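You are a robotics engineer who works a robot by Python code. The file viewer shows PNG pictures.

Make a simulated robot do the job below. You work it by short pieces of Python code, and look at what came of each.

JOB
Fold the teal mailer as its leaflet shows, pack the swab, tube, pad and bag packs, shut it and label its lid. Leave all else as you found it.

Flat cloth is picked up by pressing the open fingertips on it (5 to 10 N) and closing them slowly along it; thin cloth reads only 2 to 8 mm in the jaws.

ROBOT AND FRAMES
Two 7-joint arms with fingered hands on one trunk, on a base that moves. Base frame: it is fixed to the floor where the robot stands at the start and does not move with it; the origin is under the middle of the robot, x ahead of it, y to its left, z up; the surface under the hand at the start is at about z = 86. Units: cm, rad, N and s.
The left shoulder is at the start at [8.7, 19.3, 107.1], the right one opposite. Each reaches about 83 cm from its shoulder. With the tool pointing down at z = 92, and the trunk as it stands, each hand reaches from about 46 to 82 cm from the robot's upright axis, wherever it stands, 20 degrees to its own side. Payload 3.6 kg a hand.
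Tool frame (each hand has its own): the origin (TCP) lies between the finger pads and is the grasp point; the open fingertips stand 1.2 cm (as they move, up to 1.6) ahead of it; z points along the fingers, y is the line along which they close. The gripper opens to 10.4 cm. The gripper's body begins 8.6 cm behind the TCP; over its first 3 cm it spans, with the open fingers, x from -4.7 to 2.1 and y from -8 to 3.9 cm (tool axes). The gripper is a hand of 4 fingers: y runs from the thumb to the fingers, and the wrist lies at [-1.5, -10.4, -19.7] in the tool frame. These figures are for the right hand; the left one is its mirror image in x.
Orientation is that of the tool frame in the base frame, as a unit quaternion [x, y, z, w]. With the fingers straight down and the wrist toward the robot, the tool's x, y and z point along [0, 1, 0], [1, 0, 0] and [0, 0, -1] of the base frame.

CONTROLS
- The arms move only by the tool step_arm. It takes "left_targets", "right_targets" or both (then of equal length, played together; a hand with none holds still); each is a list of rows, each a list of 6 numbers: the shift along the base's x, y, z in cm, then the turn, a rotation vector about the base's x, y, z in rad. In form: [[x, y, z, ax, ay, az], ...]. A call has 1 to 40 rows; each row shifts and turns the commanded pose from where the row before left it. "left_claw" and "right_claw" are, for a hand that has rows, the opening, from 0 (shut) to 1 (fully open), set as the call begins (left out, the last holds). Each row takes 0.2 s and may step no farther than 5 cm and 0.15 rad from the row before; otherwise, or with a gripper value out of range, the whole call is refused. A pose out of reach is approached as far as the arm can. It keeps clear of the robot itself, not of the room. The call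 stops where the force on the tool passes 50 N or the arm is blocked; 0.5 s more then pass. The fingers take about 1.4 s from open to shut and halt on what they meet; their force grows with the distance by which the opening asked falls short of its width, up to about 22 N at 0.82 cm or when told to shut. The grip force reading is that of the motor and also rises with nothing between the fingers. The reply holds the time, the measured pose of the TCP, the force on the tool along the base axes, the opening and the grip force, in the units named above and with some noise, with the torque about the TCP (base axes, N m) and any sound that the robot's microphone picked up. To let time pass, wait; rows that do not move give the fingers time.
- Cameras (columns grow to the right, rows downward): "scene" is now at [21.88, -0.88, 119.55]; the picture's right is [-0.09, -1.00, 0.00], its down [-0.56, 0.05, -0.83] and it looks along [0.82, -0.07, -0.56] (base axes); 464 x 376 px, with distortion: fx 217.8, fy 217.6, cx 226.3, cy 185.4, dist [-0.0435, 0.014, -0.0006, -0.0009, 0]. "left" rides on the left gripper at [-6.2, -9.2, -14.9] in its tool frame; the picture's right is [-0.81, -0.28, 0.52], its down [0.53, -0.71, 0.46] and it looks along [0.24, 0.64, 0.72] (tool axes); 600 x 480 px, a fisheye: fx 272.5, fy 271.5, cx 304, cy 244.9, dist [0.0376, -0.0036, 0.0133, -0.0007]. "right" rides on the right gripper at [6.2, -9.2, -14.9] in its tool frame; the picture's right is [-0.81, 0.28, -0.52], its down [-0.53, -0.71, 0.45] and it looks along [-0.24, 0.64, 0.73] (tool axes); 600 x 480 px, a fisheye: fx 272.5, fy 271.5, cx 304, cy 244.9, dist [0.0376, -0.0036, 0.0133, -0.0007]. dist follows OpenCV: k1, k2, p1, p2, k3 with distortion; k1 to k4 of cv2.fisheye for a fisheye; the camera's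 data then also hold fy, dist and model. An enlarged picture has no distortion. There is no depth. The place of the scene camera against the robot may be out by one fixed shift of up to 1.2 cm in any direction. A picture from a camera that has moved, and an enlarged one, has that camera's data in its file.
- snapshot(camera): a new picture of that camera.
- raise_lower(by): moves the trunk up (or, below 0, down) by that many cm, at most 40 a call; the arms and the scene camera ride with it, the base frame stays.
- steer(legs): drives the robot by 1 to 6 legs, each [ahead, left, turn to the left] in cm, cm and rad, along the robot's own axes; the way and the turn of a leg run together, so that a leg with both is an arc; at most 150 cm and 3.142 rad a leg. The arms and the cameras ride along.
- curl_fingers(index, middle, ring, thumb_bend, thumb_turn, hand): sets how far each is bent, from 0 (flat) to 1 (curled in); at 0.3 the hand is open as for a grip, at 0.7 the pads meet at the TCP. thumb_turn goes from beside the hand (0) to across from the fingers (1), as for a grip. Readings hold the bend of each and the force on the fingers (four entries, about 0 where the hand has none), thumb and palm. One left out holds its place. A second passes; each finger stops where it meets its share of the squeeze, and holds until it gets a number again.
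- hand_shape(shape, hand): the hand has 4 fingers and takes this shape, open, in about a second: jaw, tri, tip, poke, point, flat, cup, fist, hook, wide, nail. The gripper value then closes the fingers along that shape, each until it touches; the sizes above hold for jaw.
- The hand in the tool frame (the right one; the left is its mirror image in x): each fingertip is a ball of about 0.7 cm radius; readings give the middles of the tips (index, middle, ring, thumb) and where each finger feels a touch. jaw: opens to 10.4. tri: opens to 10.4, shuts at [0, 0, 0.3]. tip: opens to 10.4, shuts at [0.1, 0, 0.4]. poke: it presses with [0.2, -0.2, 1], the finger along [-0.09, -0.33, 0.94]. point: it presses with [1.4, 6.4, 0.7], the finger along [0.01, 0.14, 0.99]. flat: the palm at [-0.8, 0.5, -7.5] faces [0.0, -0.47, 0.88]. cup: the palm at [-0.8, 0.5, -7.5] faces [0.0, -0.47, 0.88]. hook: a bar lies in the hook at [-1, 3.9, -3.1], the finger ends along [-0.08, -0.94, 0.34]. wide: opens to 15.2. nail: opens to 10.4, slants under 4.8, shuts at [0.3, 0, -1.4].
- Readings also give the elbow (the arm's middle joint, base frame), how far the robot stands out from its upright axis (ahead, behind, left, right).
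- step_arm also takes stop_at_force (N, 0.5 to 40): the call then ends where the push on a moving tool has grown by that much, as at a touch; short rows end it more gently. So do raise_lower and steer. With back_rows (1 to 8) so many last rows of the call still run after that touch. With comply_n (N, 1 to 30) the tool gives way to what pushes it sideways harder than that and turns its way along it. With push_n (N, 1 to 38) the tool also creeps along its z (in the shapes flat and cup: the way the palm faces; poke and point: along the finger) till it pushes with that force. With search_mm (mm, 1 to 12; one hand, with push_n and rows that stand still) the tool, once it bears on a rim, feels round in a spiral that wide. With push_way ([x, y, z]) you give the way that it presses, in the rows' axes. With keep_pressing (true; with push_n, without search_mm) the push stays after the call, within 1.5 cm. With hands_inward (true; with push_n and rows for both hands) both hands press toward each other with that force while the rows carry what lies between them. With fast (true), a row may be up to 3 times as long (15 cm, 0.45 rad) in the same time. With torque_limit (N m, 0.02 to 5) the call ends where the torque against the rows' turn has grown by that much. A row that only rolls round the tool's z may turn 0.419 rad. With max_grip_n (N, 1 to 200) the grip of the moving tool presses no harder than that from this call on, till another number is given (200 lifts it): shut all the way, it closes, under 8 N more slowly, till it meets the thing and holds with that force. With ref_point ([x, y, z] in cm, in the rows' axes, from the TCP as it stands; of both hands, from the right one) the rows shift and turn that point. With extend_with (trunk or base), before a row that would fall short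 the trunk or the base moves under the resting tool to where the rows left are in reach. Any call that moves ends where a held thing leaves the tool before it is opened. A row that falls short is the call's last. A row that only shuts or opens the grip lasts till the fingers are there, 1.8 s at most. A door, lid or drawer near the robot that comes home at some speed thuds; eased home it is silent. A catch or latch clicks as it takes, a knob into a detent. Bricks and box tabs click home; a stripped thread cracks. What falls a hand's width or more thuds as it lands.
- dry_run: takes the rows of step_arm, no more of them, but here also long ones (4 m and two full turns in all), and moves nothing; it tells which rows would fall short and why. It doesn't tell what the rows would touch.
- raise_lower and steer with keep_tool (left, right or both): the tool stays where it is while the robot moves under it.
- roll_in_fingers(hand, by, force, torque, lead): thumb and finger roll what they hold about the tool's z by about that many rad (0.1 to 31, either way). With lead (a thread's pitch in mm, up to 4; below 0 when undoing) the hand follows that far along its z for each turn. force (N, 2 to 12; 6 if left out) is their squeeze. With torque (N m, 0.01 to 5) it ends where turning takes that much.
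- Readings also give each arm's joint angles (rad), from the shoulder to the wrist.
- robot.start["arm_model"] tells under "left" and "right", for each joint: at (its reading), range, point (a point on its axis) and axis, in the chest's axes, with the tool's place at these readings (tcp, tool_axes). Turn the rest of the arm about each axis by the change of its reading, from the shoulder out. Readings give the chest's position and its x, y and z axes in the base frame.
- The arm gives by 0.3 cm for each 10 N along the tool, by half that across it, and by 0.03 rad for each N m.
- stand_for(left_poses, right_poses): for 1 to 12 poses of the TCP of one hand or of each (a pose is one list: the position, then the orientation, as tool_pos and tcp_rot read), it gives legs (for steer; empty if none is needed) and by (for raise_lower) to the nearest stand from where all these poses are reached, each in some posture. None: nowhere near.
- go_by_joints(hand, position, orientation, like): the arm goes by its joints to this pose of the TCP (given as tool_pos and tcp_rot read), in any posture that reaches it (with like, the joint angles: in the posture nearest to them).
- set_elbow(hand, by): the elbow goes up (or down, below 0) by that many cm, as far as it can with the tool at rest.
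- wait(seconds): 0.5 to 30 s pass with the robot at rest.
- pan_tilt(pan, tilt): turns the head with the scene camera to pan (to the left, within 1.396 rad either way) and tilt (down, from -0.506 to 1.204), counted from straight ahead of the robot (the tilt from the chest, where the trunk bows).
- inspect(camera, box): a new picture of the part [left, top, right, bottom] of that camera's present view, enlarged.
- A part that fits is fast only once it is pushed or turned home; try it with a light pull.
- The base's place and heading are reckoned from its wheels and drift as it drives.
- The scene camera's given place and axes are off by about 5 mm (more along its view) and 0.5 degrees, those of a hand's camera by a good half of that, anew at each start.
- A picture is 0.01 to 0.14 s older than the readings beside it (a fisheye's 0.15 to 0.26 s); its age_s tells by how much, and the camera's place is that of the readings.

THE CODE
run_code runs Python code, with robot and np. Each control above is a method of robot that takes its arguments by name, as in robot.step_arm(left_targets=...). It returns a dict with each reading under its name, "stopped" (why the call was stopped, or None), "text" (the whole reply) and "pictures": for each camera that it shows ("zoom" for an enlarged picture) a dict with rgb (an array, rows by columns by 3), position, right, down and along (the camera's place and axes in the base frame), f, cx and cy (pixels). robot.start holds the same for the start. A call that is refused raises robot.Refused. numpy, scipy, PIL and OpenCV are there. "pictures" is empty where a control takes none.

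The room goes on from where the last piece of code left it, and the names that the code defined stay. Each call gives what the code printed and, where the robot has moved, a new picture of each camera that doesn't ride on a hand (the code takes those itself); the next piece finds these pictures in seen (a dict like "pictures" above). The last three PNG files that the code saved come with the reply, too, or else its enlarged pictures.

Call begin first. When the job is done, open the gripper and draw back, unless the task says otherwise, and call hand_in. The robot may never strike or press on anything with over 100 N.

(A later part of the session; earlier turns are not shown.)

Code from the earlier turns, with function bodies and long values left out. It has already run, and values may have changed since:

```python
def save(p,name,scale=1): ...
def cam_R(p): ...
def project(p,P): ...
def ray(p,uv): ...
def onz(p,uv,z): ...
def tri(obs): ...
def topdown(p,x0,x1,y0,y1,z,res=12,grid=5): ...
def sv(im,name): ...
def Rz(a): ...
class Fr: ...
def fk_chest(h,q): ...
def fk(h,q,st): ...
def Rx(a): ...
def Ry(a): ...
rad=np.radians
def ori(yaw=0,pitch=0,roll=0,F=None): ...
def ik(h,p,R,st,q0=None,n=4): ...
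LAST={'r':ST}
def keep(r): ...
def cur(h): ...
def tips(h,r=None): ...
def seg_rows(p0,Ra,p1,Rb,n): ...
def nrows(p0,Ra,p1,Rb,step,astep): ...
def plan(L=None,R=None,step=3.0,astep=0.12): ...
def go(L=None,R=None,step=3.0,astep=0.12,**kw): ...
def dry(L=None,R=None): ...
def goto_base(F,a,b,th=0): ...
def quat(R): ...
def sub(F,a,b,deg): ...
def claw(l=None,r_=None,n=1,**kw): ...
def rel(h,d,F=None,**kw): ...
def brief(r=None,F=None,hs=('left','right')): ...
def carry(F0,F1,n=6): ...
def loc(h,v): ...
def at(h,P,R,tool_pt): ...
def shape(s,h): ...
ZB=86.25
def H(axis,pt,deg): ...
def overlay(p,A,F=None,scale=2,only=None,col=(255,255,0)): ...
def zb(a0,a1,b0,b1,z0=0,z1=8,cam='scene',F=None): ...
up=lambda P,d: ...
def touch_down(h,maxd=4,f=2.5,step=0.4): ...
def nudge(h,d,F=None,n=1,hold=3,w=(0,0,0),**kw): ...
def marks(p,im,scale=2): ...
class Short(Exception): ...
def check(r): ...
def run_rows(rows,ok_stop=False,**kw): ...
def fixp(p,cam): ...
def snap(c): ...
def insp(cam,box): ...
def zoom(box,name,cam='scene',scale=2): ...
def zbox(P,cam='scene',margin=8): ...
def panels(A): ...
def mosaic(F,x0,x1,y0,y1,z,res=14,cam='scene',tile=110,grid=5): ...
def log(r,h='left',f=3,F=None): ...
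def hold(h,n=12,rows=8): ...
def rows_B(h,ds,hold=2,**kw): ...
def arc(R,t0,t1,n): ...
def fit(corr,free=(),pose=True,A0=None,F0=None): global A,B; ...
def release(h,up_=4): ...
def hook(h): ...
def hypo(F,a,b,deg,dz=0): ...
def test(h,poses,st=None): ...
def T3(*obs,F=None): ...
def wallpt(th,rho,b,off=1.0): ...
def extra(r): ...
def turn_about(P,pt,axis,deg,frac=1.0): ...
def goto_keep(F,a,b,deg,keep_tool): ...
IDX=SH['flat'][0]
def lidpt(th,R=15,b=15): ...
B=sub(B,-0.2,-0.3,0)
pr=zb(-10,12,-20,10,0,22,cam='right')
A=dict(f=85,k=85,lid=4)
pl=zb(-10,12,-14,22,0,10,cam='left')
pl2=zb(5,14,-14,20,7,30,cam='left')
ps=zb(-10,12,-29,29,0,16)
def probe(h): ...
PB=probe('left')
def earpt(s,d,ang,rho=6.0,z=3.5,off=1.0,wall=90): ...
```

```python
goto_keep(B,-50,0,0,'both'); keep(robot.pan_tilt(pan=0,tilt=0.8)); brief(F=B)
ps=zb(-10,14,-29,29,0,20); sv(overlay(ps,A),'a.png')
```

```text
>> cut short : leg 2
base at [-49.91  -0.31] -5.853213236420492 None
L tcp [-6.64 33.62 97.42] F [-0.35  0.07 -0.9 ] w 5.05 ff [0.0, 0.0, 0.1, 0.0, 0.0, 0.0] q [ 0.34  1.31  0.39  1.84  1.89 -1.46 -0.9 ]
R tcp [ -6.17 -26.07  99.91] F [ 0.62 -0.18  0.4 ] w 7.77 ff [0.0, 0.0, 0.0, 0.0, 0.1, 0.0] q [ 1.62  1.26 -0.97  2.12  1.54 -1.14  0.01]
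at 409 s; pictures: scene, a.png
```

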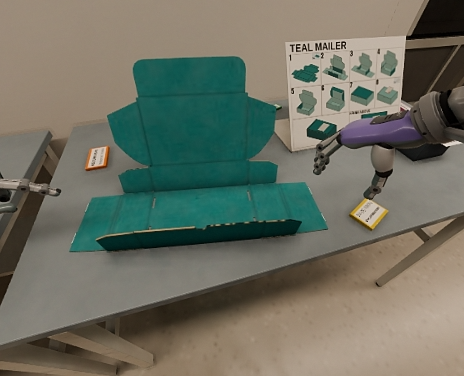

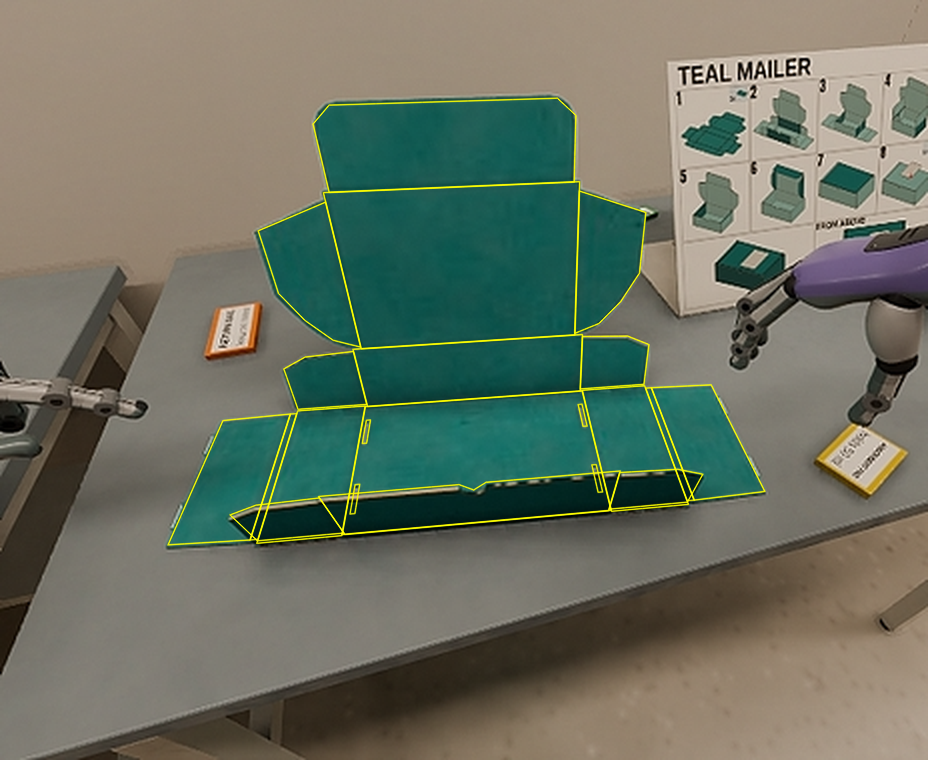

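```python
goto_base(B,-50,0,0)
Rp=(B.w([1.8,-4,89.5]),ori(85,0,F=B))
go(R=[(B.w([-1,-12,99]),ori(70,0,F=B)),up(Rp,8),Rp]); touch_down('right'); hold('right',16); print(B.l(tips('right')))
TH=hook('left')
Rl_=ori(-25,6,F=B)
test('left',[at('left',wallpt(t,6.3,7),Rl_,TH) for t in (70,130)])
go(L=[at('left',B.w([-12,16,99]),Rl_,TH),at('left',B.w([-11.5,7,96]),Rl_,TH),at('left',wallpt(70,6.3,7),Rl_,TH)])
for t in (90,105,118,128):
    r=go(L=at('left',wallpt(t,6.3,7),Rl_,TH),step=0.7); log(r,'left')
keep(robot.wait(seconds=2))
pr=zb(-12,0,-5,20,0,9,cam='right'); sv(marks(pr,overlay(pr,{**A,'f':128},scale=1.5),1.5),'b.png')
for t in (112,100,90,80):
    r=go(L=at('left',wallpt(t,6.4,7),Rl_,TH),step=0.7); log(r,'left')
    if r['left_finger forces'][4]<0.2: break
rows_B('left',[(-0.5,0,1)]*4)
pr=zb(-12,0,-5,20,0,9,cam='right'); sv(marks(pr,overlay(pr,{**A,'f':90},scale=1.5),1.5),'c.png')
```

```text
base at [-49.88   0.2 ] 0.16284361245315074 None
hold right [0.0, 11.9, 0.1, 0.1, 4.1, 0.1] [-1.6, -1.4, 16.3]
[[ 1.52  0.96 86.96]
 [ 3.27  0.69 87.  ]
 [ 4.78  0.74 87.36]
 [ 1.31 -8.32 86.98]]
hook [-0.14 -2.65 -1.54] [0.94, 0.93, 0.95, 0.46, 1.0]
left [-8.4   5.95 90.57] ok 0.07 [ 1.13  0.71 -0.9   2.45  0.5  -1.54  0.82]
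left [-2.02  5.95 90.46] ok 0.29 [ 1.32  0.72 -1.01  2.22  0.6  -1.37  0.8 ]
  >> left hand out of reach, approached as far as the arm can : row 8 (row 8: joint 4 at its end (1 is at the shoulder); short by 2.5 cm and 0.07 rad)
Traceback (most recent call last):
  File "code76", line 8, in <module>
    go(L=[at('left',B.w([-12,16,99]),Rl_,TH),at('left',B.w([-11.5,7,96]),Rl_,TH),at('left',wallpt(70,6.3,7),Rl_,TH)])
    ~~^^^^^^^^^^^^^^^^^^^^^^^^^^^^^^^^^^^^^^^^^^^^^^^^^^^^^^^^^^^^^^^^^^^^^^^^^^^^^^^^^^^^^^^^^^^^^^^^^^^^^^^^^^^^^^^
  File "code14", line 45, in go
    return run_rows(plan(L,R,step,astep),**kw)
  File "code29", line 15, in run_rows
    check(r)
    ~~~~~^^^
  File "code29", line 6, in check
    print('  >>',k,':',r[k]); raise Short(k)
                              ^^^^^^^^^^^^^^
Short: left hand out of reach, approached as far as the arm can
at 426 s; pictures: scene
```

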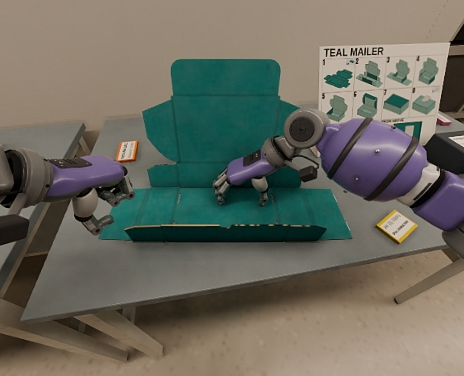

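```python
brief(F=B)
Rl_=ori(-48,9,F=B)
W=[at('left',B.w([-11,16,96.5]),Rl_,TH),at('left',B.w([-11,7,95.5]),Rl_,TH),at('left',wallpt(72,6.5,7),Rl_,TH)]
test('left',W)
go(L=W)
for t in (90,105,118,128):
    r=go(L=at('left',wallpt(t,6.5,7),Rl_,TH),step=0.7); log(r,'left')
keep(robot.wait(seconds=2))
pr=zb(-12,0,-5,20,0,9,cam='right'); sv(marks(pr,overlay(pr,{**A,'f':128},scale=1.5),1.5),'b.png')
for t in (112,100,90,80):
    r=go(L=at('left',wallpt(t,6.5,7),Rl_,TH),step=0.7); log(r,'left')
    if r['left_finger forces'][4]<0.2: break
rows_B('left',[(-0.3,0.3,1)]*3)
pr=zb(-12,0,-5,20,0,9,cam='right'); sv(marks(pr,overlay(pr,{**A,'f':90},scale=1.5),1.5),'c.png')
```

```text
L tcp [-9.51 17.37 97.55] F [ 0.   0.  -0.5] w 3.27 ff [0.0, 0.1, 0.0, 0.0, 0.0, 0.0] q [ 0.96  1.11 -0.37  2.5   1.05 -1.35  0.54]
R tcp [ 1.73 -3.75 87.34] F [-1.96 -2.56 15.3 ] w 7.5 ff [0.1, 10.8, 0.0, 0.0, 4.3, 0.1] q [ 1.55  0.6  -1.15  1.57  1.55 -1.15 -0.7 ]
left [-8.98 13.97 95.39] ok 0.11 [ 0.97  1.12 -0.5   2.41  1.17 -1.09  0.19]
left [-8.98  4.97 94.39] ok 0.10 [ 1.22  0.83 -0.84  2.41  0.88 -1.25  0.45]
left [-8.84  4.97 91.02] ok 0.14 [ 1.18  0.87 -0.93  2.38  0.8  -1.14  0.45]
tip [-8.72  7.03 92.64] F [-2.06  0.76 -1.3 ] ff [0.0, 0.1, 0.0, 0.1, 1.4, 0.0] touch [[0.19, -2.16, -0.58]] other [0.1, 10.0, 0.0, 0.0, 6.1, 0.0]
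tip [-7.13  7.   92.63] F [-1.8   1.96 -0.8 ] ff [0.0, 0.0, 0.0, 0.0, 2.0, 0.1] touch [[0.1, -2.1, -0.62]] other [0.0, 11.7, 0.1, 0.0, 4.0, 0.0]
tip [-5.92  6.9  92.55] F [-3.25  0.26  0.4 ] ff [0.0, 0.0, 0.0, 0.1, 3.0, 0.0] touch [[0.12, -2.25, -0.69]] other [0.1, 7.4, 0.0, 0.1, 8.2, 0.0]
tip [-4.71  6.83 91.96] F [-4.64 -0.32  1.3 ] ff [0.0, 0.0, 0.1, 0.0, 3.9, 0.1] touch [[0.03, -2.11, -0.68]] other [0.0, 8.1, 0.0, 0.0, 7.5, 0.0]
tip [-6.43  7.11 92.65] F [-2.28  0.78  0.6 ] ff [0.1, 0.1, 0.0, 0.0, 1.3, 0.0] touch [[0.18, -1.98, -0.79]] other [0.1, 10.8, 0.0, 0.0, 6.0, 0.0]
tip [-7.82  7.07 92.55] F [-0.03  0.85 -0.3 ] ff [0.0, 0.0, 0.0, 0.0, 0.5, 0.1] touch [[0.16, -2.02, -0.86]] other [0.1, 6.9, 0.0, 0.0, 9.5, 0.0]
tip [-8.83  6.84 92.85] F [-0.06  0.41  0.6 ] ff [0.0, 0.0, 0.0, 0.0, 0.0, 0.1] touch None other [0.1, 9.2, 0.1, 0.0, 7.1, 0.1]
at 438 s; pictures: scene, b.png, c.png
```

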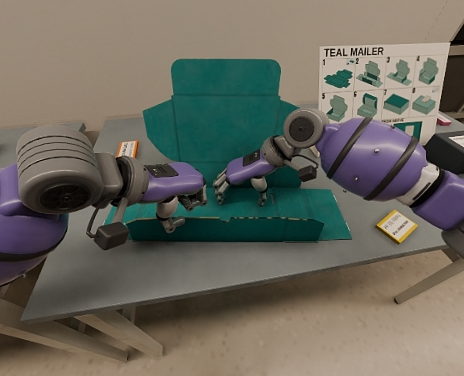

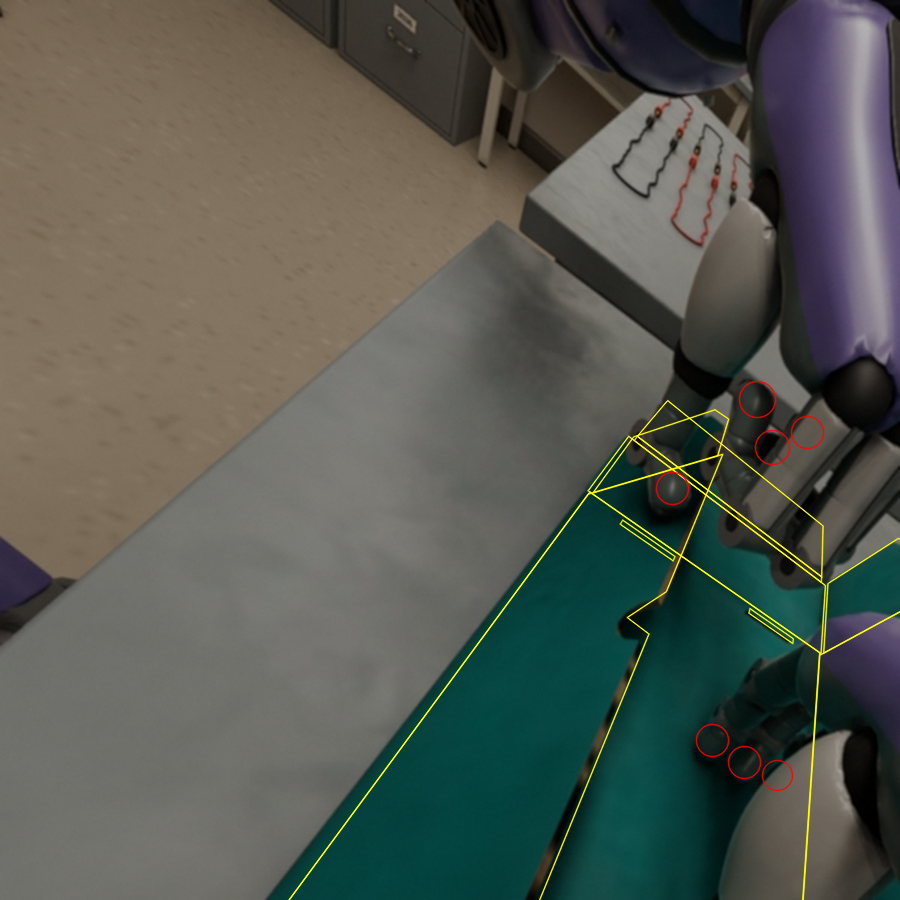

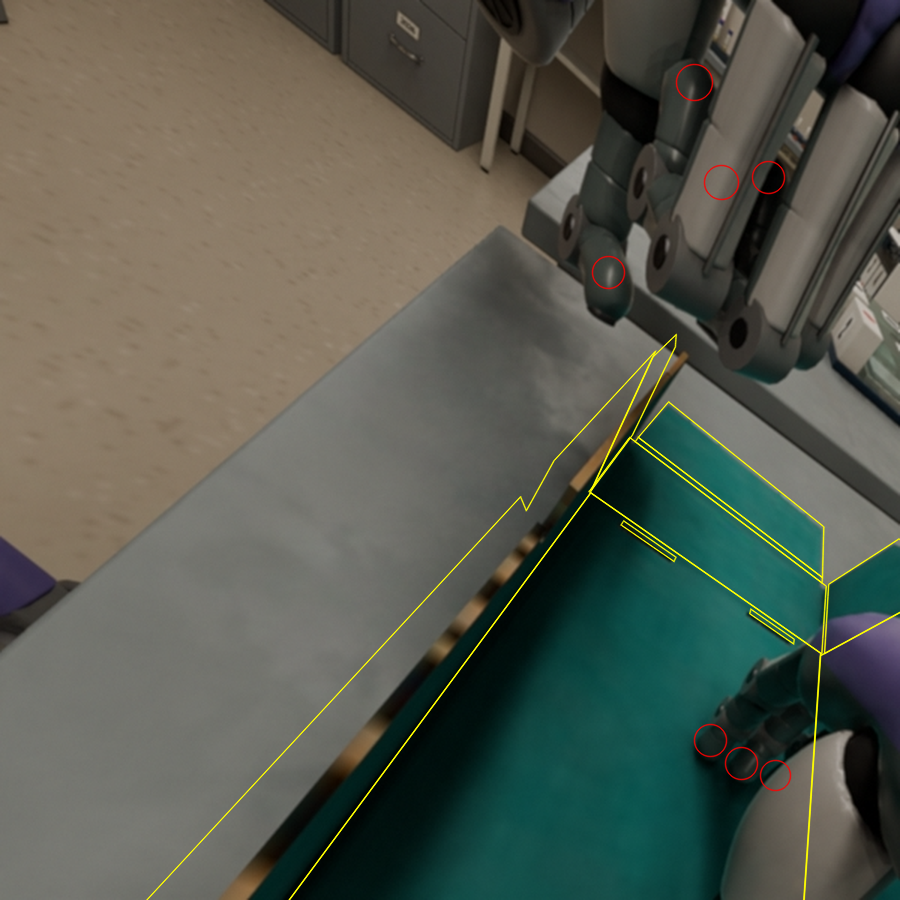

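```python
go(L=[at('left',B.w([-6,22,99]),ori(-70,0,F=B),TH)])
go(L=(B.w([-2,32,97]),ori(-80,0,F=B)))
PB=probe('left')
A['f']=95
def eposes(h,d,angs,wall,yaw,z=3.5,rho=6.0):
    s=1 if h=='left' else -1
    return [at(h,earpt(s,d,a_,rho=rho,z=z,wall=wall),ori(-s*yaw,0,F=B),PB) for a_ in angs]
P0=eposes('left',1,[-12],78,85)[0]
out=(P0[0]+B.R@[0,5,0],P0[1])
go(L=[up(out,5),out,P0]); log(LAST['r'],'left',0); print(B.l(tips('left')))
for a_ in (15,40,65,90):
    r=go(L=eposes('left',1,[a_-12,a_],78,88),step=1.0); log(r,'left',0)
ps=zb(-10,14,-5,29,0,12); sv(marks(ps,overlay(ps,{**A,'keL':90})),'a.png')
pr=zb(-5,12,5,22,0,9,cam='right'); sv(marks(pr,overlay(pr,{**A,'keL':90},scale=1.5),1.5),'b.png')
```

```text
[[-1.08, 9.4, -2.17], [0.92, -0.88, -5.68], [2.46, -1.01, -6.28], [-1.77, 3.09, -2.61]] [0.0, 1.0, 1.0, 0.99, 0.87]
tip [10.68 17.63 89.52] F [-0.63 -0.05  0.6 ] ff [0.0, 0.0, 0.0, 0.1, 0.0, 0.1] touch None other [0.1, 11.5, 0.1, 0.0, 4.4, 0.0]
[[10.68 17.63 89.52]
 [11.96 28.29 92.82]
 [13.48 28.55 93.41]
 [ 9.6  24.11 89.75]]
tip [ 8.07 18.02 90.02] F [ 0.23 -0.55  0.6 ] ff [0.3, 0.0, 0.0, 0.1, 0.0, 0.1] touch None other [0.1, 7.0, 0.1, 0.0, 9.5, 0.0]
tip [ 5.35 17.07 90.33] F [ 0.8   1.96 -1.3 ] ff [1.3, 0.1, 0.0, 0.0, 0.0, 0.0] touch [[-1.7, 10.39, -2.41]] other [0.0, 10.0, 0.1, 0.0, 5.8, 0.0]
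tip [ 3.63 14.88 91.69] F [-0.4   1.46 -1.2 ] ff [0.9, 0.1, 0.0, 0.0, 0.0, 0.1] touch [[-1.54, 10.87, -3.24]] other [0.1, 10.8, 0.1, 0.1, 5.8, 0.0]
tip [ 3.5  12.32 92.  ] F [-0.09  0.72 -0.9 ] ff [0.8, 0.1, 0.1, 0.0, 0.1, 0.0] touch [[-0.15, 10.85, -3.21]] other [0.1, 8.5, 0.0, 0.1, 8.0, 0.0]
at 453 s; pictures: scene, a.png, b.png
```

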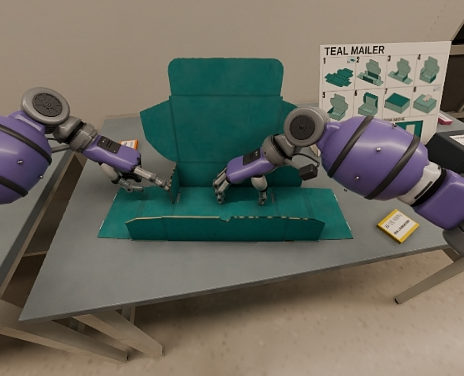

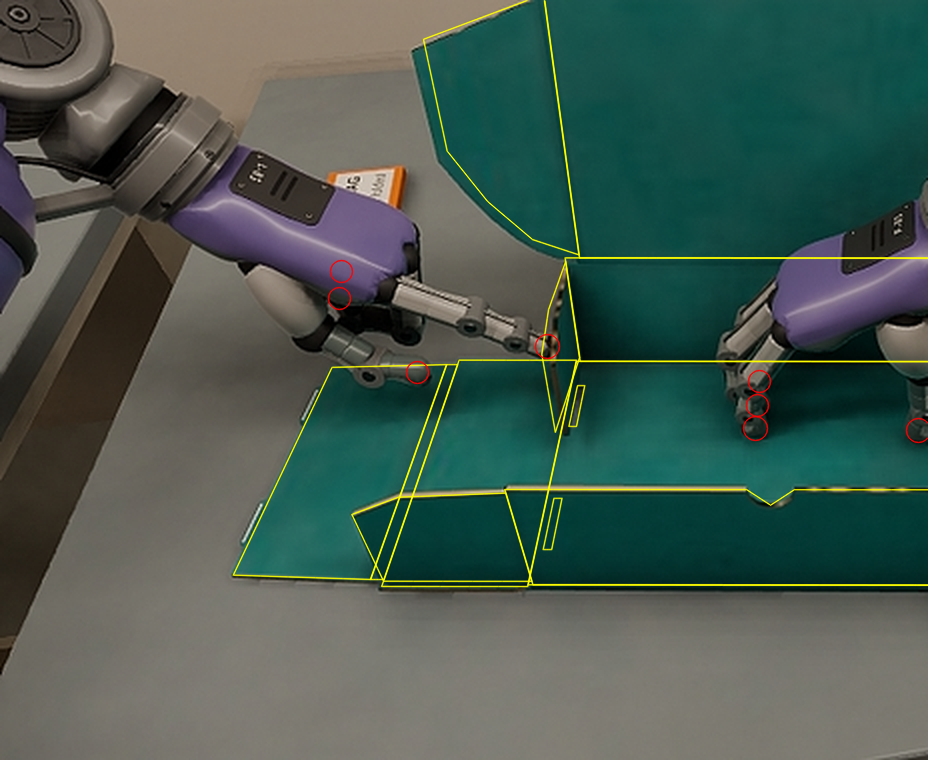

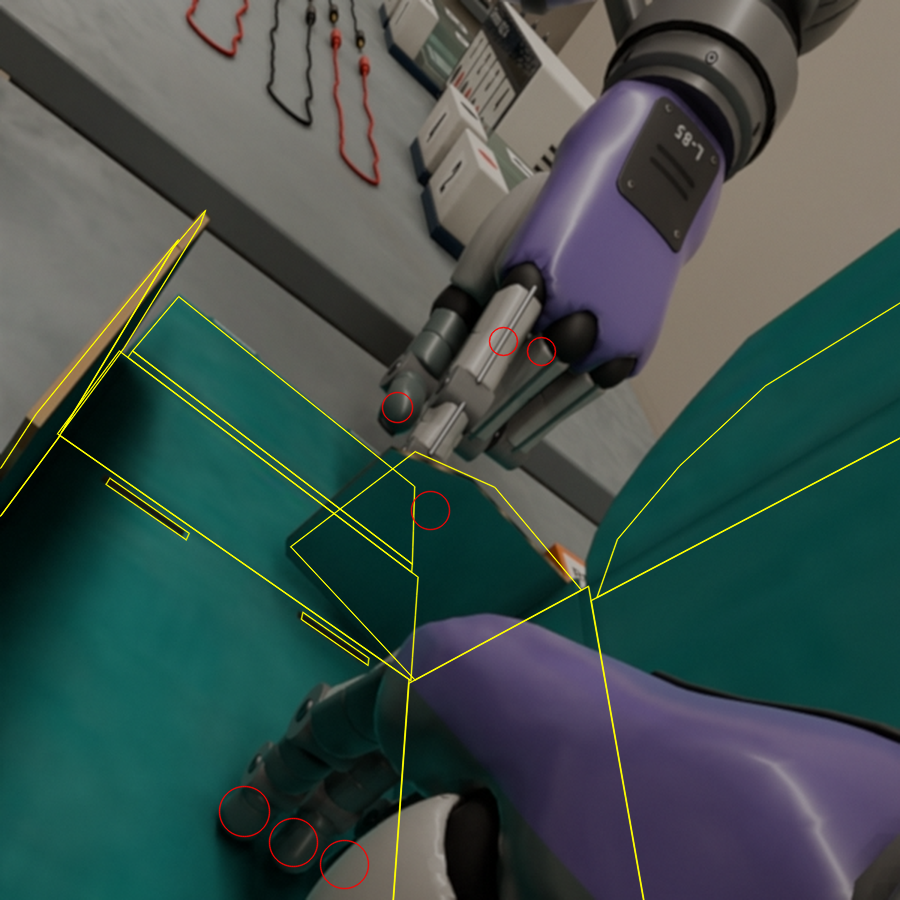

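```python
def live(h,f=0): return loc(h,LAST['r'][h+'_fingertips'][f])
print(live('left'),LAST['r']['left_bend'])
PB=live('left')
for a_ in (105,115,123):
    r=go(L=eposes('left',1,[a_],80,90),step=1.0); log(r,'left',0); print(live('left'))
keep(robot.wait(seconds=1.5))
ps=zb(-10,14,-5,29,0,12); sv(marks(ps,overlay(ps,{**A,'keL':123})),'a.png')
for a_ in (105,90,75):
    r=go(L=eposes('left',1,[a_],78,90),step=1.0); log(r,'left',0)
nudge('left',[0,5,1],F=B,n=2)
ps=zb(-10,14,-5,29,0,12); sv(marks(ps,overlay(ps,{**A,'keL':90})),'b.png')
```

```text
[ 0.48 10.04 -3.12] [0.0, 1.0, 1.0, 0.99, 0.87]
tip [ 1.09 11.43 90.93] F [ 0.43 -0.25 -0.5 ] ff [0.6, 0.0, 0.1, 0.1, 0.1, 0.0] touch [[-1.78, 11.13, -3.47]] other [0.0, 10.8, 0.1, 0.0, 5.5, 0.0]
[ 2.03 10.21 -3.29]
tip [ 2.08 11.51 89.48] F [-0.63  1.25 -0.9 ] ff [0.7, 0.0, 0.1, 0.0, 0.0, 0.0] touch [[-0.71, 9.95, -1.82]] other [0.0, 8.3, 0.1, 0.0, 8.2, 0.0]
[ 1.09  9.08 -1.93]
tip [ 2.49  9.89 90.28] F [-1.15  0.93  0.7 ] ff [0.9, 0.0, 0.0, 0.0, 0.0, 0.1] touch [[-0.57, 10.59, -2.83]] other [0.0, 12.2, 0.0, 0.0, 3.6, 0.0]
[ 1.01  9.77 -2.6 ]
tip [ 1.94 11.55 90.7 ] F [-0.28 -0.12  0.3 ] ff [0.2, 0.0, 0.0, 0.1, 0.1, 0.1] touch None other [0.0, 10.6, 0.1, 0.1, 5.7, 0.0]
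tip [ 2.01 13.5  90.06] F [-0.41 -0.82 -0.1 ] ff [0.1, 0.0, 0.0, 0.0, 0.0, 0.0] touch None other [0.0, 10.5, 0.0, 0.0, 5.9, 0.1]
tip [ 2.61 14.99 90.26] F [0.12 0.48 0.4 ] ff [0.0, 0.0, 0.1, 0.0, 0.0, 0.1] touch None other [0.1, 8.5, 0.0, 0.1, 7.3, 0.1]
at 463 s; pictures: scene, a.png, b.png
```

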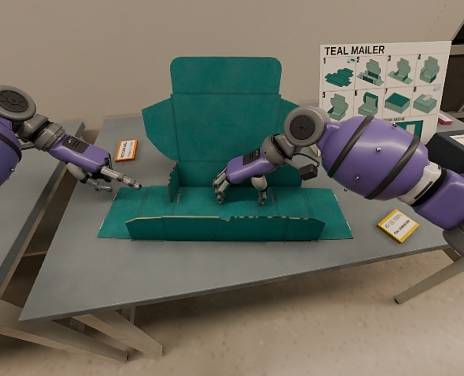

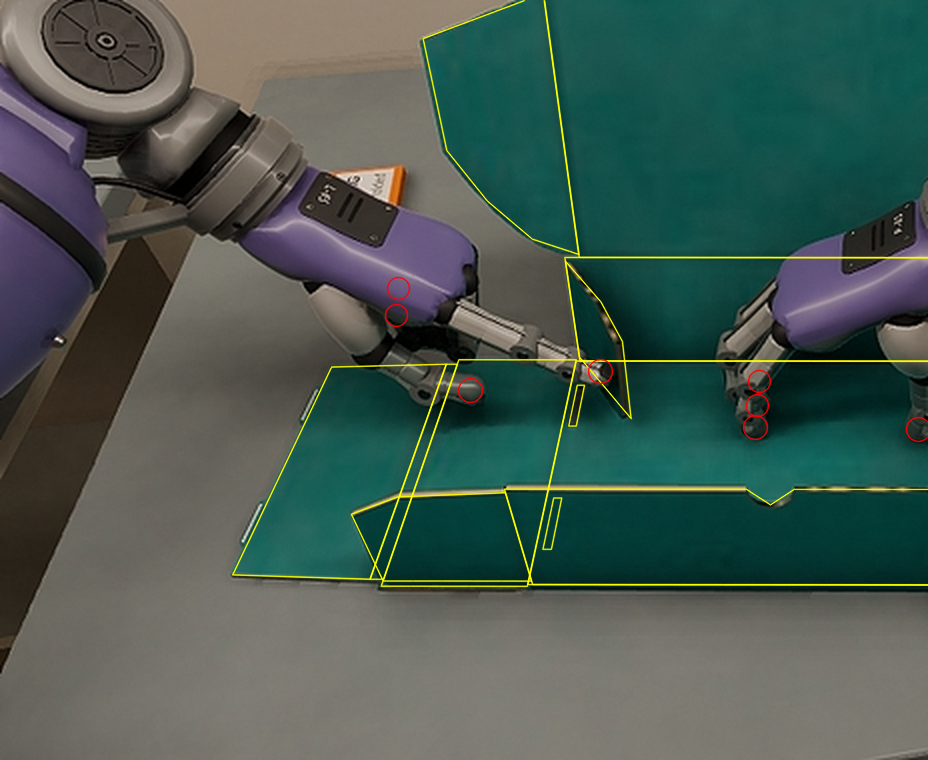

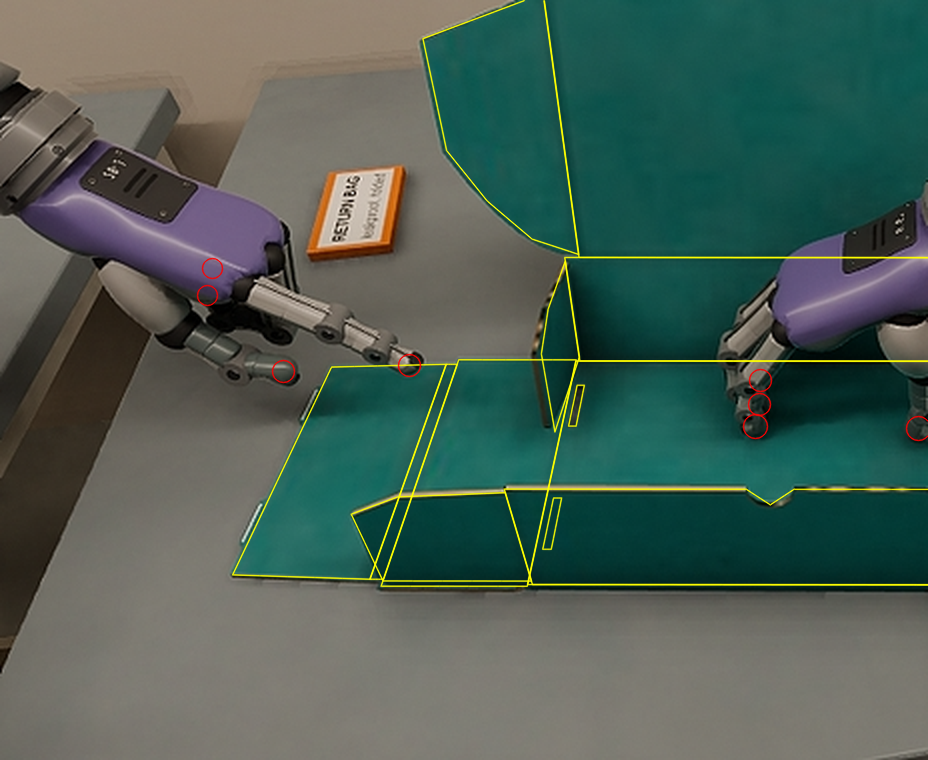

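```python
A['keL']=88
def probe(h,bend=0.13):
    shape('point',h); keep(robot.curl_fingers(hand=h,index=bend))
    for i in range(3):
        r=keep(robot.wait(seconds=0.6)); print(r[h+'_fingertips'][0],end=' ')
    print(r[h+'_bend']); return live(h)
PB=probe('left')
def eposes(h,d,angs,wall,yaw,z=3.5,rho=6.0,pitch=5):
    s=1 if h=='left' else -1
    return [at(h,earpt(s,d,a_,rho=rho,z=z,wall=wall),ori(-s*yaw,pitch,F=B),PB) for a_ in angs]
def fold_ear(h,d,wall,top=123,yaw0=85,z=3.5):
    s=1 if h=='left' else -1
    P0=eposes(h,d,[-12],wall,yaw0,z)[0]; out=(P0[0]+B.R@[0,5*s,0],P0[1])
    go(**{h[0].upper():[up(out,2),out,P0]}); log(LAST['r'],h,0)
    for a_ in (15,40,65,90,108,top):
        r=go(**{h[0].upper():eposes(h,d,[a_-10,a_],wall,90 if a_>30 else yaw0,z)},step=1.0); log(r,h,0)
    keep(robot.wait(seconds=1.5))
    k=('ke' if d>0 else 'fe')+h[0].upper(); bb=(-5,29) if s>0 else (-29,5)
    ps=zb(-10,14,*bb,0,12); sv(marks(ps,overlay(ps,{**A,k:top})),'a.png')
    go(**{h[0].upper():eposes(h,d,[105,90,75],wall,90,z)},step=1.0)
    nudge(h,[0,5*s,1],F=B,n=2)
    ps=zb(-10,14,*bb,0,12); sv(marks(ps,overlay(ps,{**A,k:90})),'b.png')
go(L=at('left',B.w([-4,24,92]),ori(-85,5,F=B),PB))
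fold_ear('left',-1,93,yaw0=80,z=3.3)
```

```text
[-0.93, 8.2, -0.97] [-0.93, 8.2, -0.97] [-0.93, 8.2, -0.97] [0.13, 1.0, 1.0, 0.98, 0.88]
tip [-9.78 17.89 89.85] F [ 0.27 -0.65 -0.6 ] ff [0.1, 0.1, 0.0, 0.1, 0.1, 0.0] touch None other [0.1, 10.0, 0.0, 0.0, 6.4, 0.0]
tip [-7.42 18.07 89.63] F [-0.06  0.41  0.4 ] ff [0.8, 0.0, 0.0, 0.0, 0.0, 0.0] touch [[-0.43, 8.78, -0.76]] other [0.0, 8.6, 0.1, 0.0, 6.9, 0.1]
tip [-4.93 17.57 89.41] F [-7.59  5.92  2.8 ] ff [8.6, 0.0, 0.0, 0.1, 0.1, 0.1] touch [[-0.47, 8.88, -0.8]] other [0.0, 12.7, 0.0, 0.0, 3.3, 0.1]
tip [-3.33 15.93 89.37] F [-8.42  8.94  5.8 ] ff [13.3, 0.0, 0.1, 0.0, 0.0, 0.1] touch [[-1.11, 8.73, -0.56]] other [0.1, 15.8, 0.1, 0.0, 1.4, 0.0]
tip [-2.55 13.61 88.79] F [-8.53 10.74  4.2 ] ff [12.6, 0.0, 0.0, 0.0, 0.0, 0.0] touch [[-1.53, 8.5, -0.44]] other [0.0, 14.5, 0.1, 0.0, 1.5, 0.1]
tip [-2.24 11.8  88.8 ] F [-4.14 10.63  2.5 ] ff [17.6, 0.0, 5.4, 0.1, 0.0, 0.1] touch [[-1.47, 8.39, -0.6], [2.53, 2.24, -3.58]] other [0.0, 13.5, 0.1, 0.0, 3.1, 0.0]
tip [-2.58 10.15 88.86] F [-1.94 14.16  4.8 ] ff [15.3, 0.0, 10.4, 0.0, 0.1, 0.0] touch [[-1.22, 8.37, -0.52], [2.44, 2.08, -3.78]] other [0.1, 13.3, 0.0, 0.1, 3.3, 0.0]
at 482 s; pictures: scene, a.png, b.png
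```

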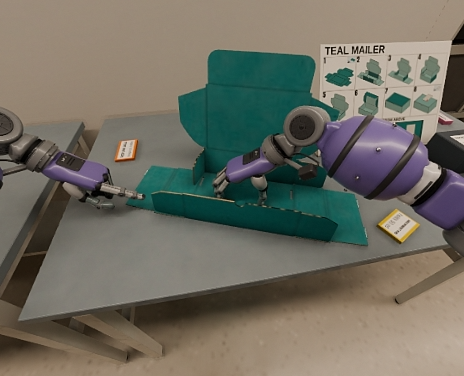

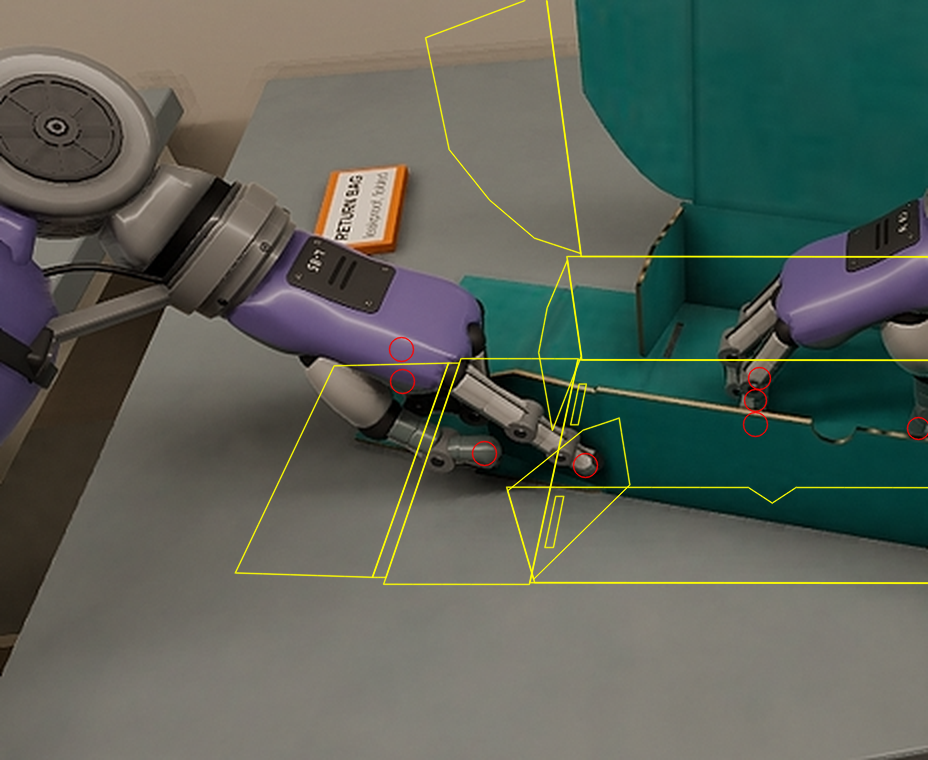

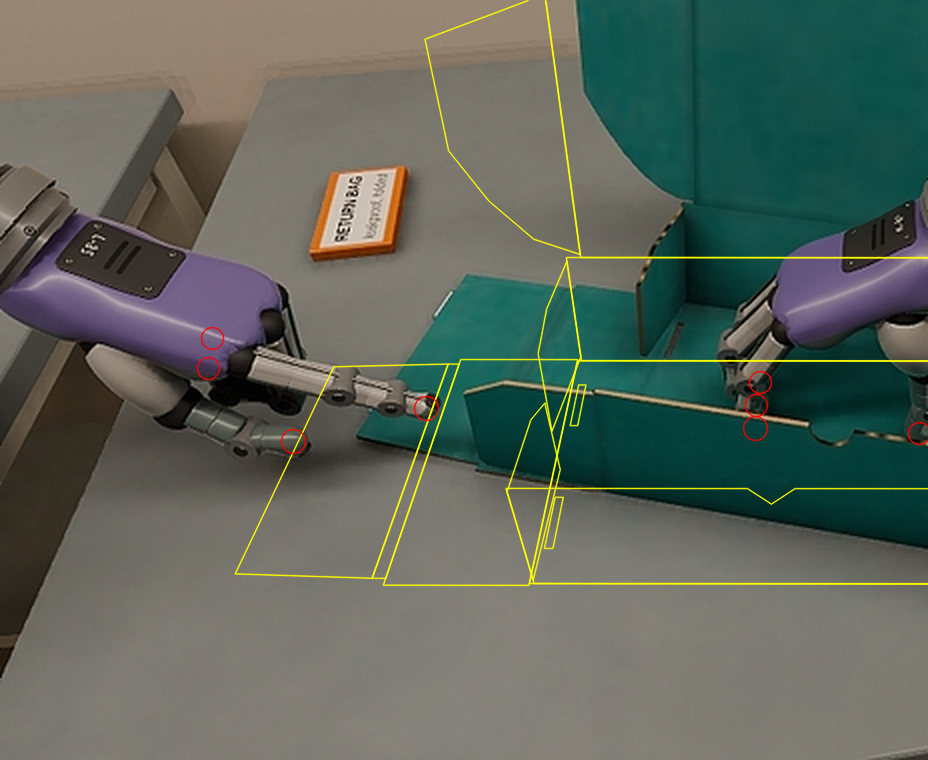

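```python
release('right',4)
go(R=[(B.w([0,-4,99]),ori(80,0,F=B)),(B.w([-8,-22,102]),ori(55,0,F=B))])
go(L=at('left',B.w([-4,24,96]),ori(-85,5,F=B),PB))
ps=zb(-12,18,-32,29,0,20); sv(overlay(ps,A,only=['base']),'a.png')
pl=zb(-5,2,8,19,0,4,cam='left'); save(pl,'b.png',1.5)
```

```text
at 489 s; pictures: scene, a.png, b.png
```

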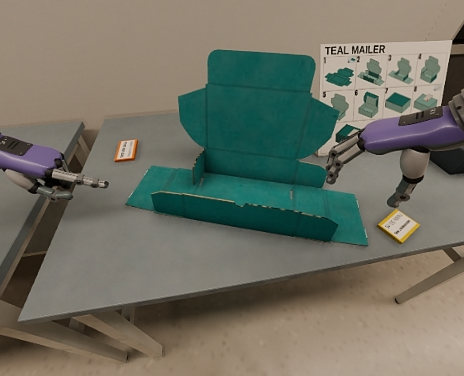

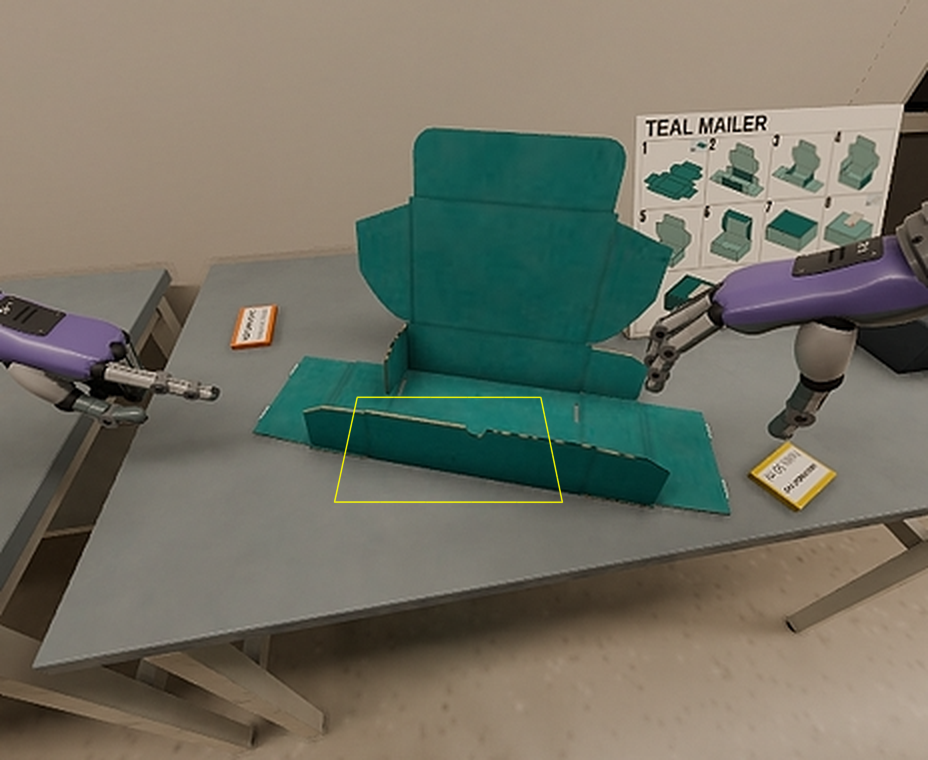

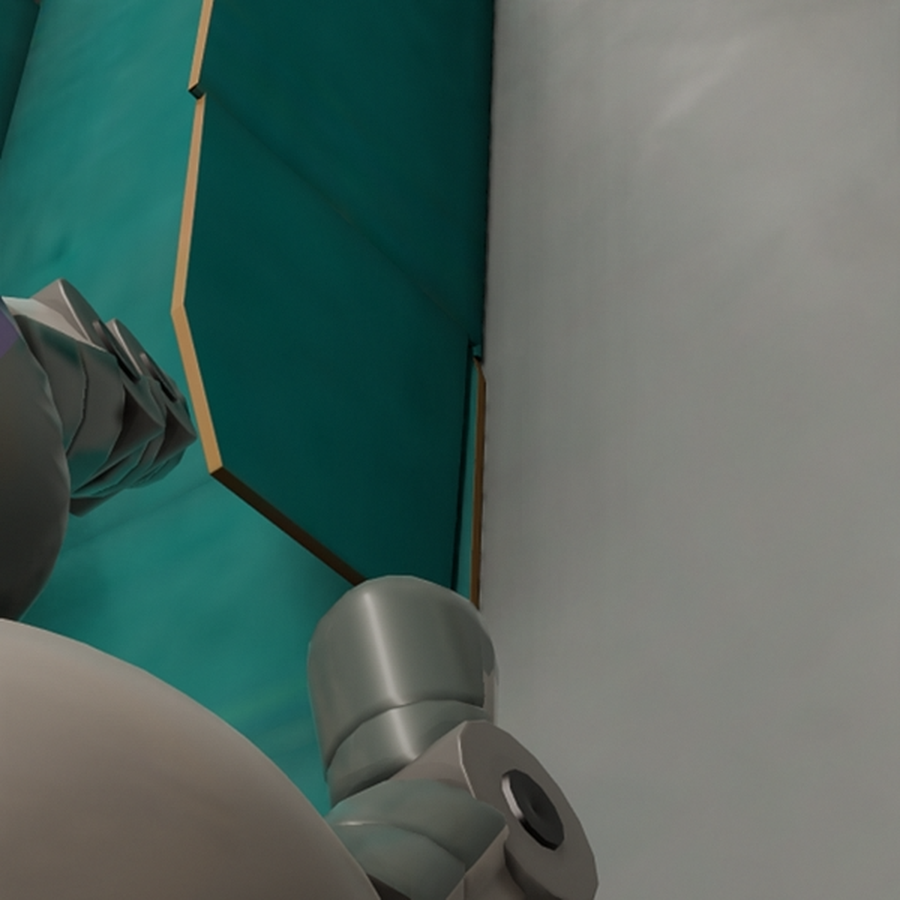

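```python
Bold=B
fit([(ps,2,'iL',1,(254,432)),(ps,2,'iL',2,(304,357)),(ps,2,'iR',1,(730,513)),(ps,2,'iR',2,(702,412)),(ps,2,'slotL1',(4.25,-11.87),(576,413)),
     (ps,2,'feL',2,(304,412)),(ps,2,'feR',2,(669,472)),(ps,2,'f',5,(356,410)),(ps,2,'keR',2,(646,369)),(ps,2,'lid',2,(412,195)),(ps,2,'lid',1,(619,212))],free=['f','k'])
go(L=(Bold.w([-6,16,102]),ori(-45,0,F=Bold)))
shape('jaw','left'); claw(0.4); keep(robot.wait(seconds=1))
af=-8.05+4.3*np.sin(rad(A['f']-90))
Lp=(B.w([af,0,90.6]),ori(0,0,F=B)); test('left',[up(Lp,6),Lp])
```

```text
shift [  3.42  -4.21 -11.84] {'f': np.float64(94.6), 'k': np.float64(77.9)} res 6.6
B in T [ 19.05 -43.8 ] -21.6
left [-7.71  0.   96.6 ] ok 0.37 [ 1.89  0.42 -1.41  2.13  0.84 -1.64  1.4 ]
left [-7.71  0.   90.6 ] ok 0.41 [ 1.86  0.43 -1.58  2.1   0.72 -1.51  1.48]
at 494 s; pictures: scene
```

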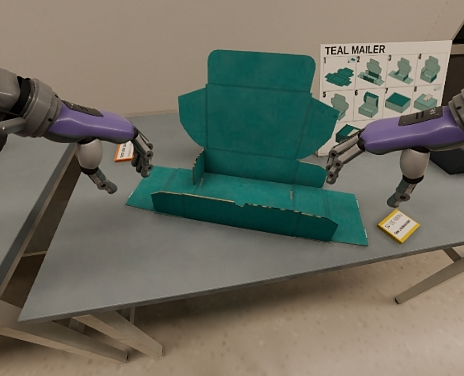

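```python
go(L=[up(Lp,8),Lp],step=2)
claw(0,max_grip_n=18); keep(robot.wait(seconds=1)); brief(F=B,hs=['left'])
nudge('left',[0,0,0.4],hold=0)
Bt=sub(Bold,1.5,1.0,0)
def carry1(h,F0,F1,extra_deg=0,n=6):
    p,R=cur(h); pl=F0.l(p); Rl=F0.R.T@R; w=[]
    for k in range(1,n+1):
        s=k/n; o=F0.o+(F1.o-F0.o)*s; Fk=Fr(o[0],o[1],F0.th+(F1.th-F0.th)*s); w.append((Fk.w(pl),Rz(rad(extra_deg*s))@Fk.R@Rl))
    return w
W=carry1('left',B,Bt,2); test('left',W[-1:])
go(L=W,step=1.0,astep=0.04)
nudge('left',[0,0,-0.4],hold=1)
B=Bt
claw(0.4); keep(robot.wait(seconds=0.5)); nudge('left',[0.5,0,8],F=B,n=4,hold=0)
go(L=(B.w([-6,24,100]),ori(-65,0,F=B)))
ps=zb(-12,16,-29,29,0,20); sv(overlay(ps,A),'a.png')
```

```text
L tcp [-7.88 -0.19 90.61] F [ 0.31 -0.34 -0.14] w 0.0 ff [8.4, 5.6, 1.6, 0.0, 15.7, 0.1] q [ 1.62  0.41 -1.34  2.11  0.6  -1.66  1.3 ]
left [-10.73   3.    91.01] ok 0.29 [ 1.89  0.47 -1.62  2.22  0.74 -1.7   1.76]
at 511 s; pictures: scene, a.png
```

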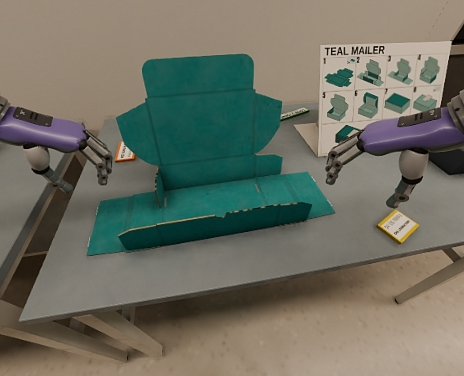

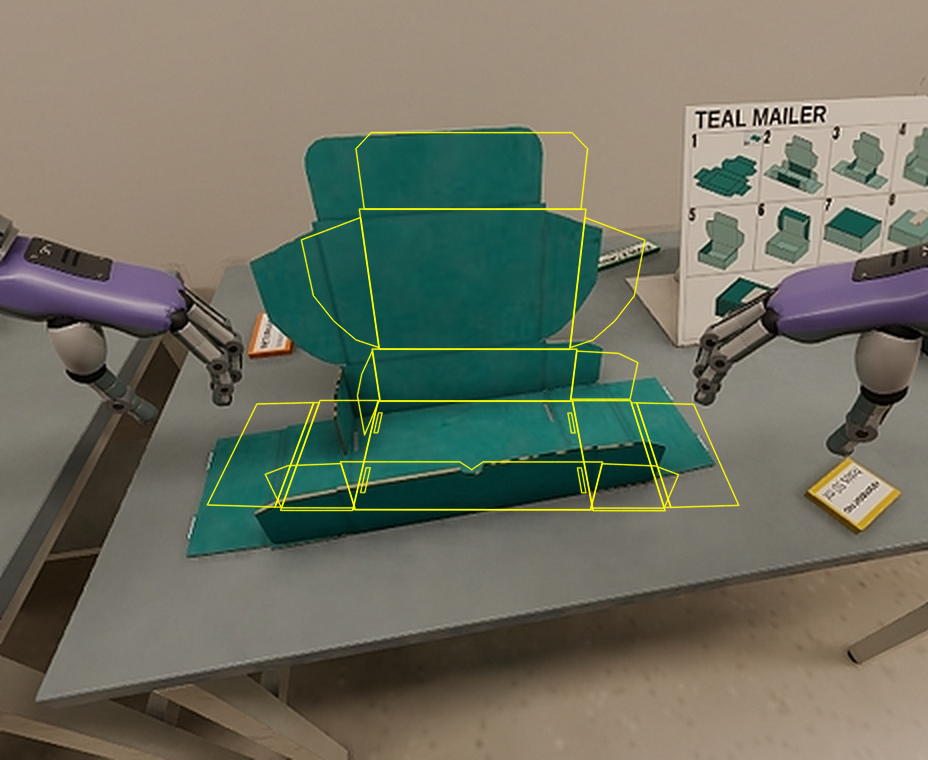

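```python
fit([(ps,2,'iL',1,(187,555)),(ps,2,'iL',2,(217,439)),(ps,2,'iR',1,(715,464)),(ps,2,'iR',2,(654,378)),(ps,2,'slotL1',(4.25,-11.87),(549,412)),(ps,2,'slotL1',(4.25,11.87),(356,442)),
     (ps,2,'feL',2,(254,513)),(ps,2,'feR',2,(665,447)),(ps,2,'lid',2,(313,219)),(ps,2,'lid',1,(545,203))],free=['f','k'])
go(L=(Bold.w([-10,28,102]),ori(-55,0,F=Bold)),R=(Bold.w([-10,-28,102]),ori(55,0,F=Bold)))
goto_base(B,-50.5,0,0); brief(F=B)
ps=zb(-12,16,-29,29,0,20); sv(overlay(ps,A),'a.png')
```

```text
shift [-0.37  1.47 11.28] {'f': np.float64(92.2), 'k': np.float64(78.8)} res 2.6
B in T [ 17.93 -36.83] 1.5
base at [-50.7    0.26] -0.40410046222852086 None
L tcp [-10.43  27.27 102.16] F [-0.39 -1.1   0.  ] w 4.08 ff [0.0, 0.0, 0.1, 0.0, 0.0, 0.0] q [ 1.73  1.56 -1.06  2.14  1.91 -1.13 -0.41]
R tcp [-10.8  -28.36 102.01] F [0.17 0.65 0.3 ] w 7.8 ff [0.0, 0.0, 0.0, 0.1, 0.0, 0.0] q [ 1.5   1.58 -0.83  2.14  1.93 -1.11 -0.43]
at 514 s; pictures: scene, a.png
```

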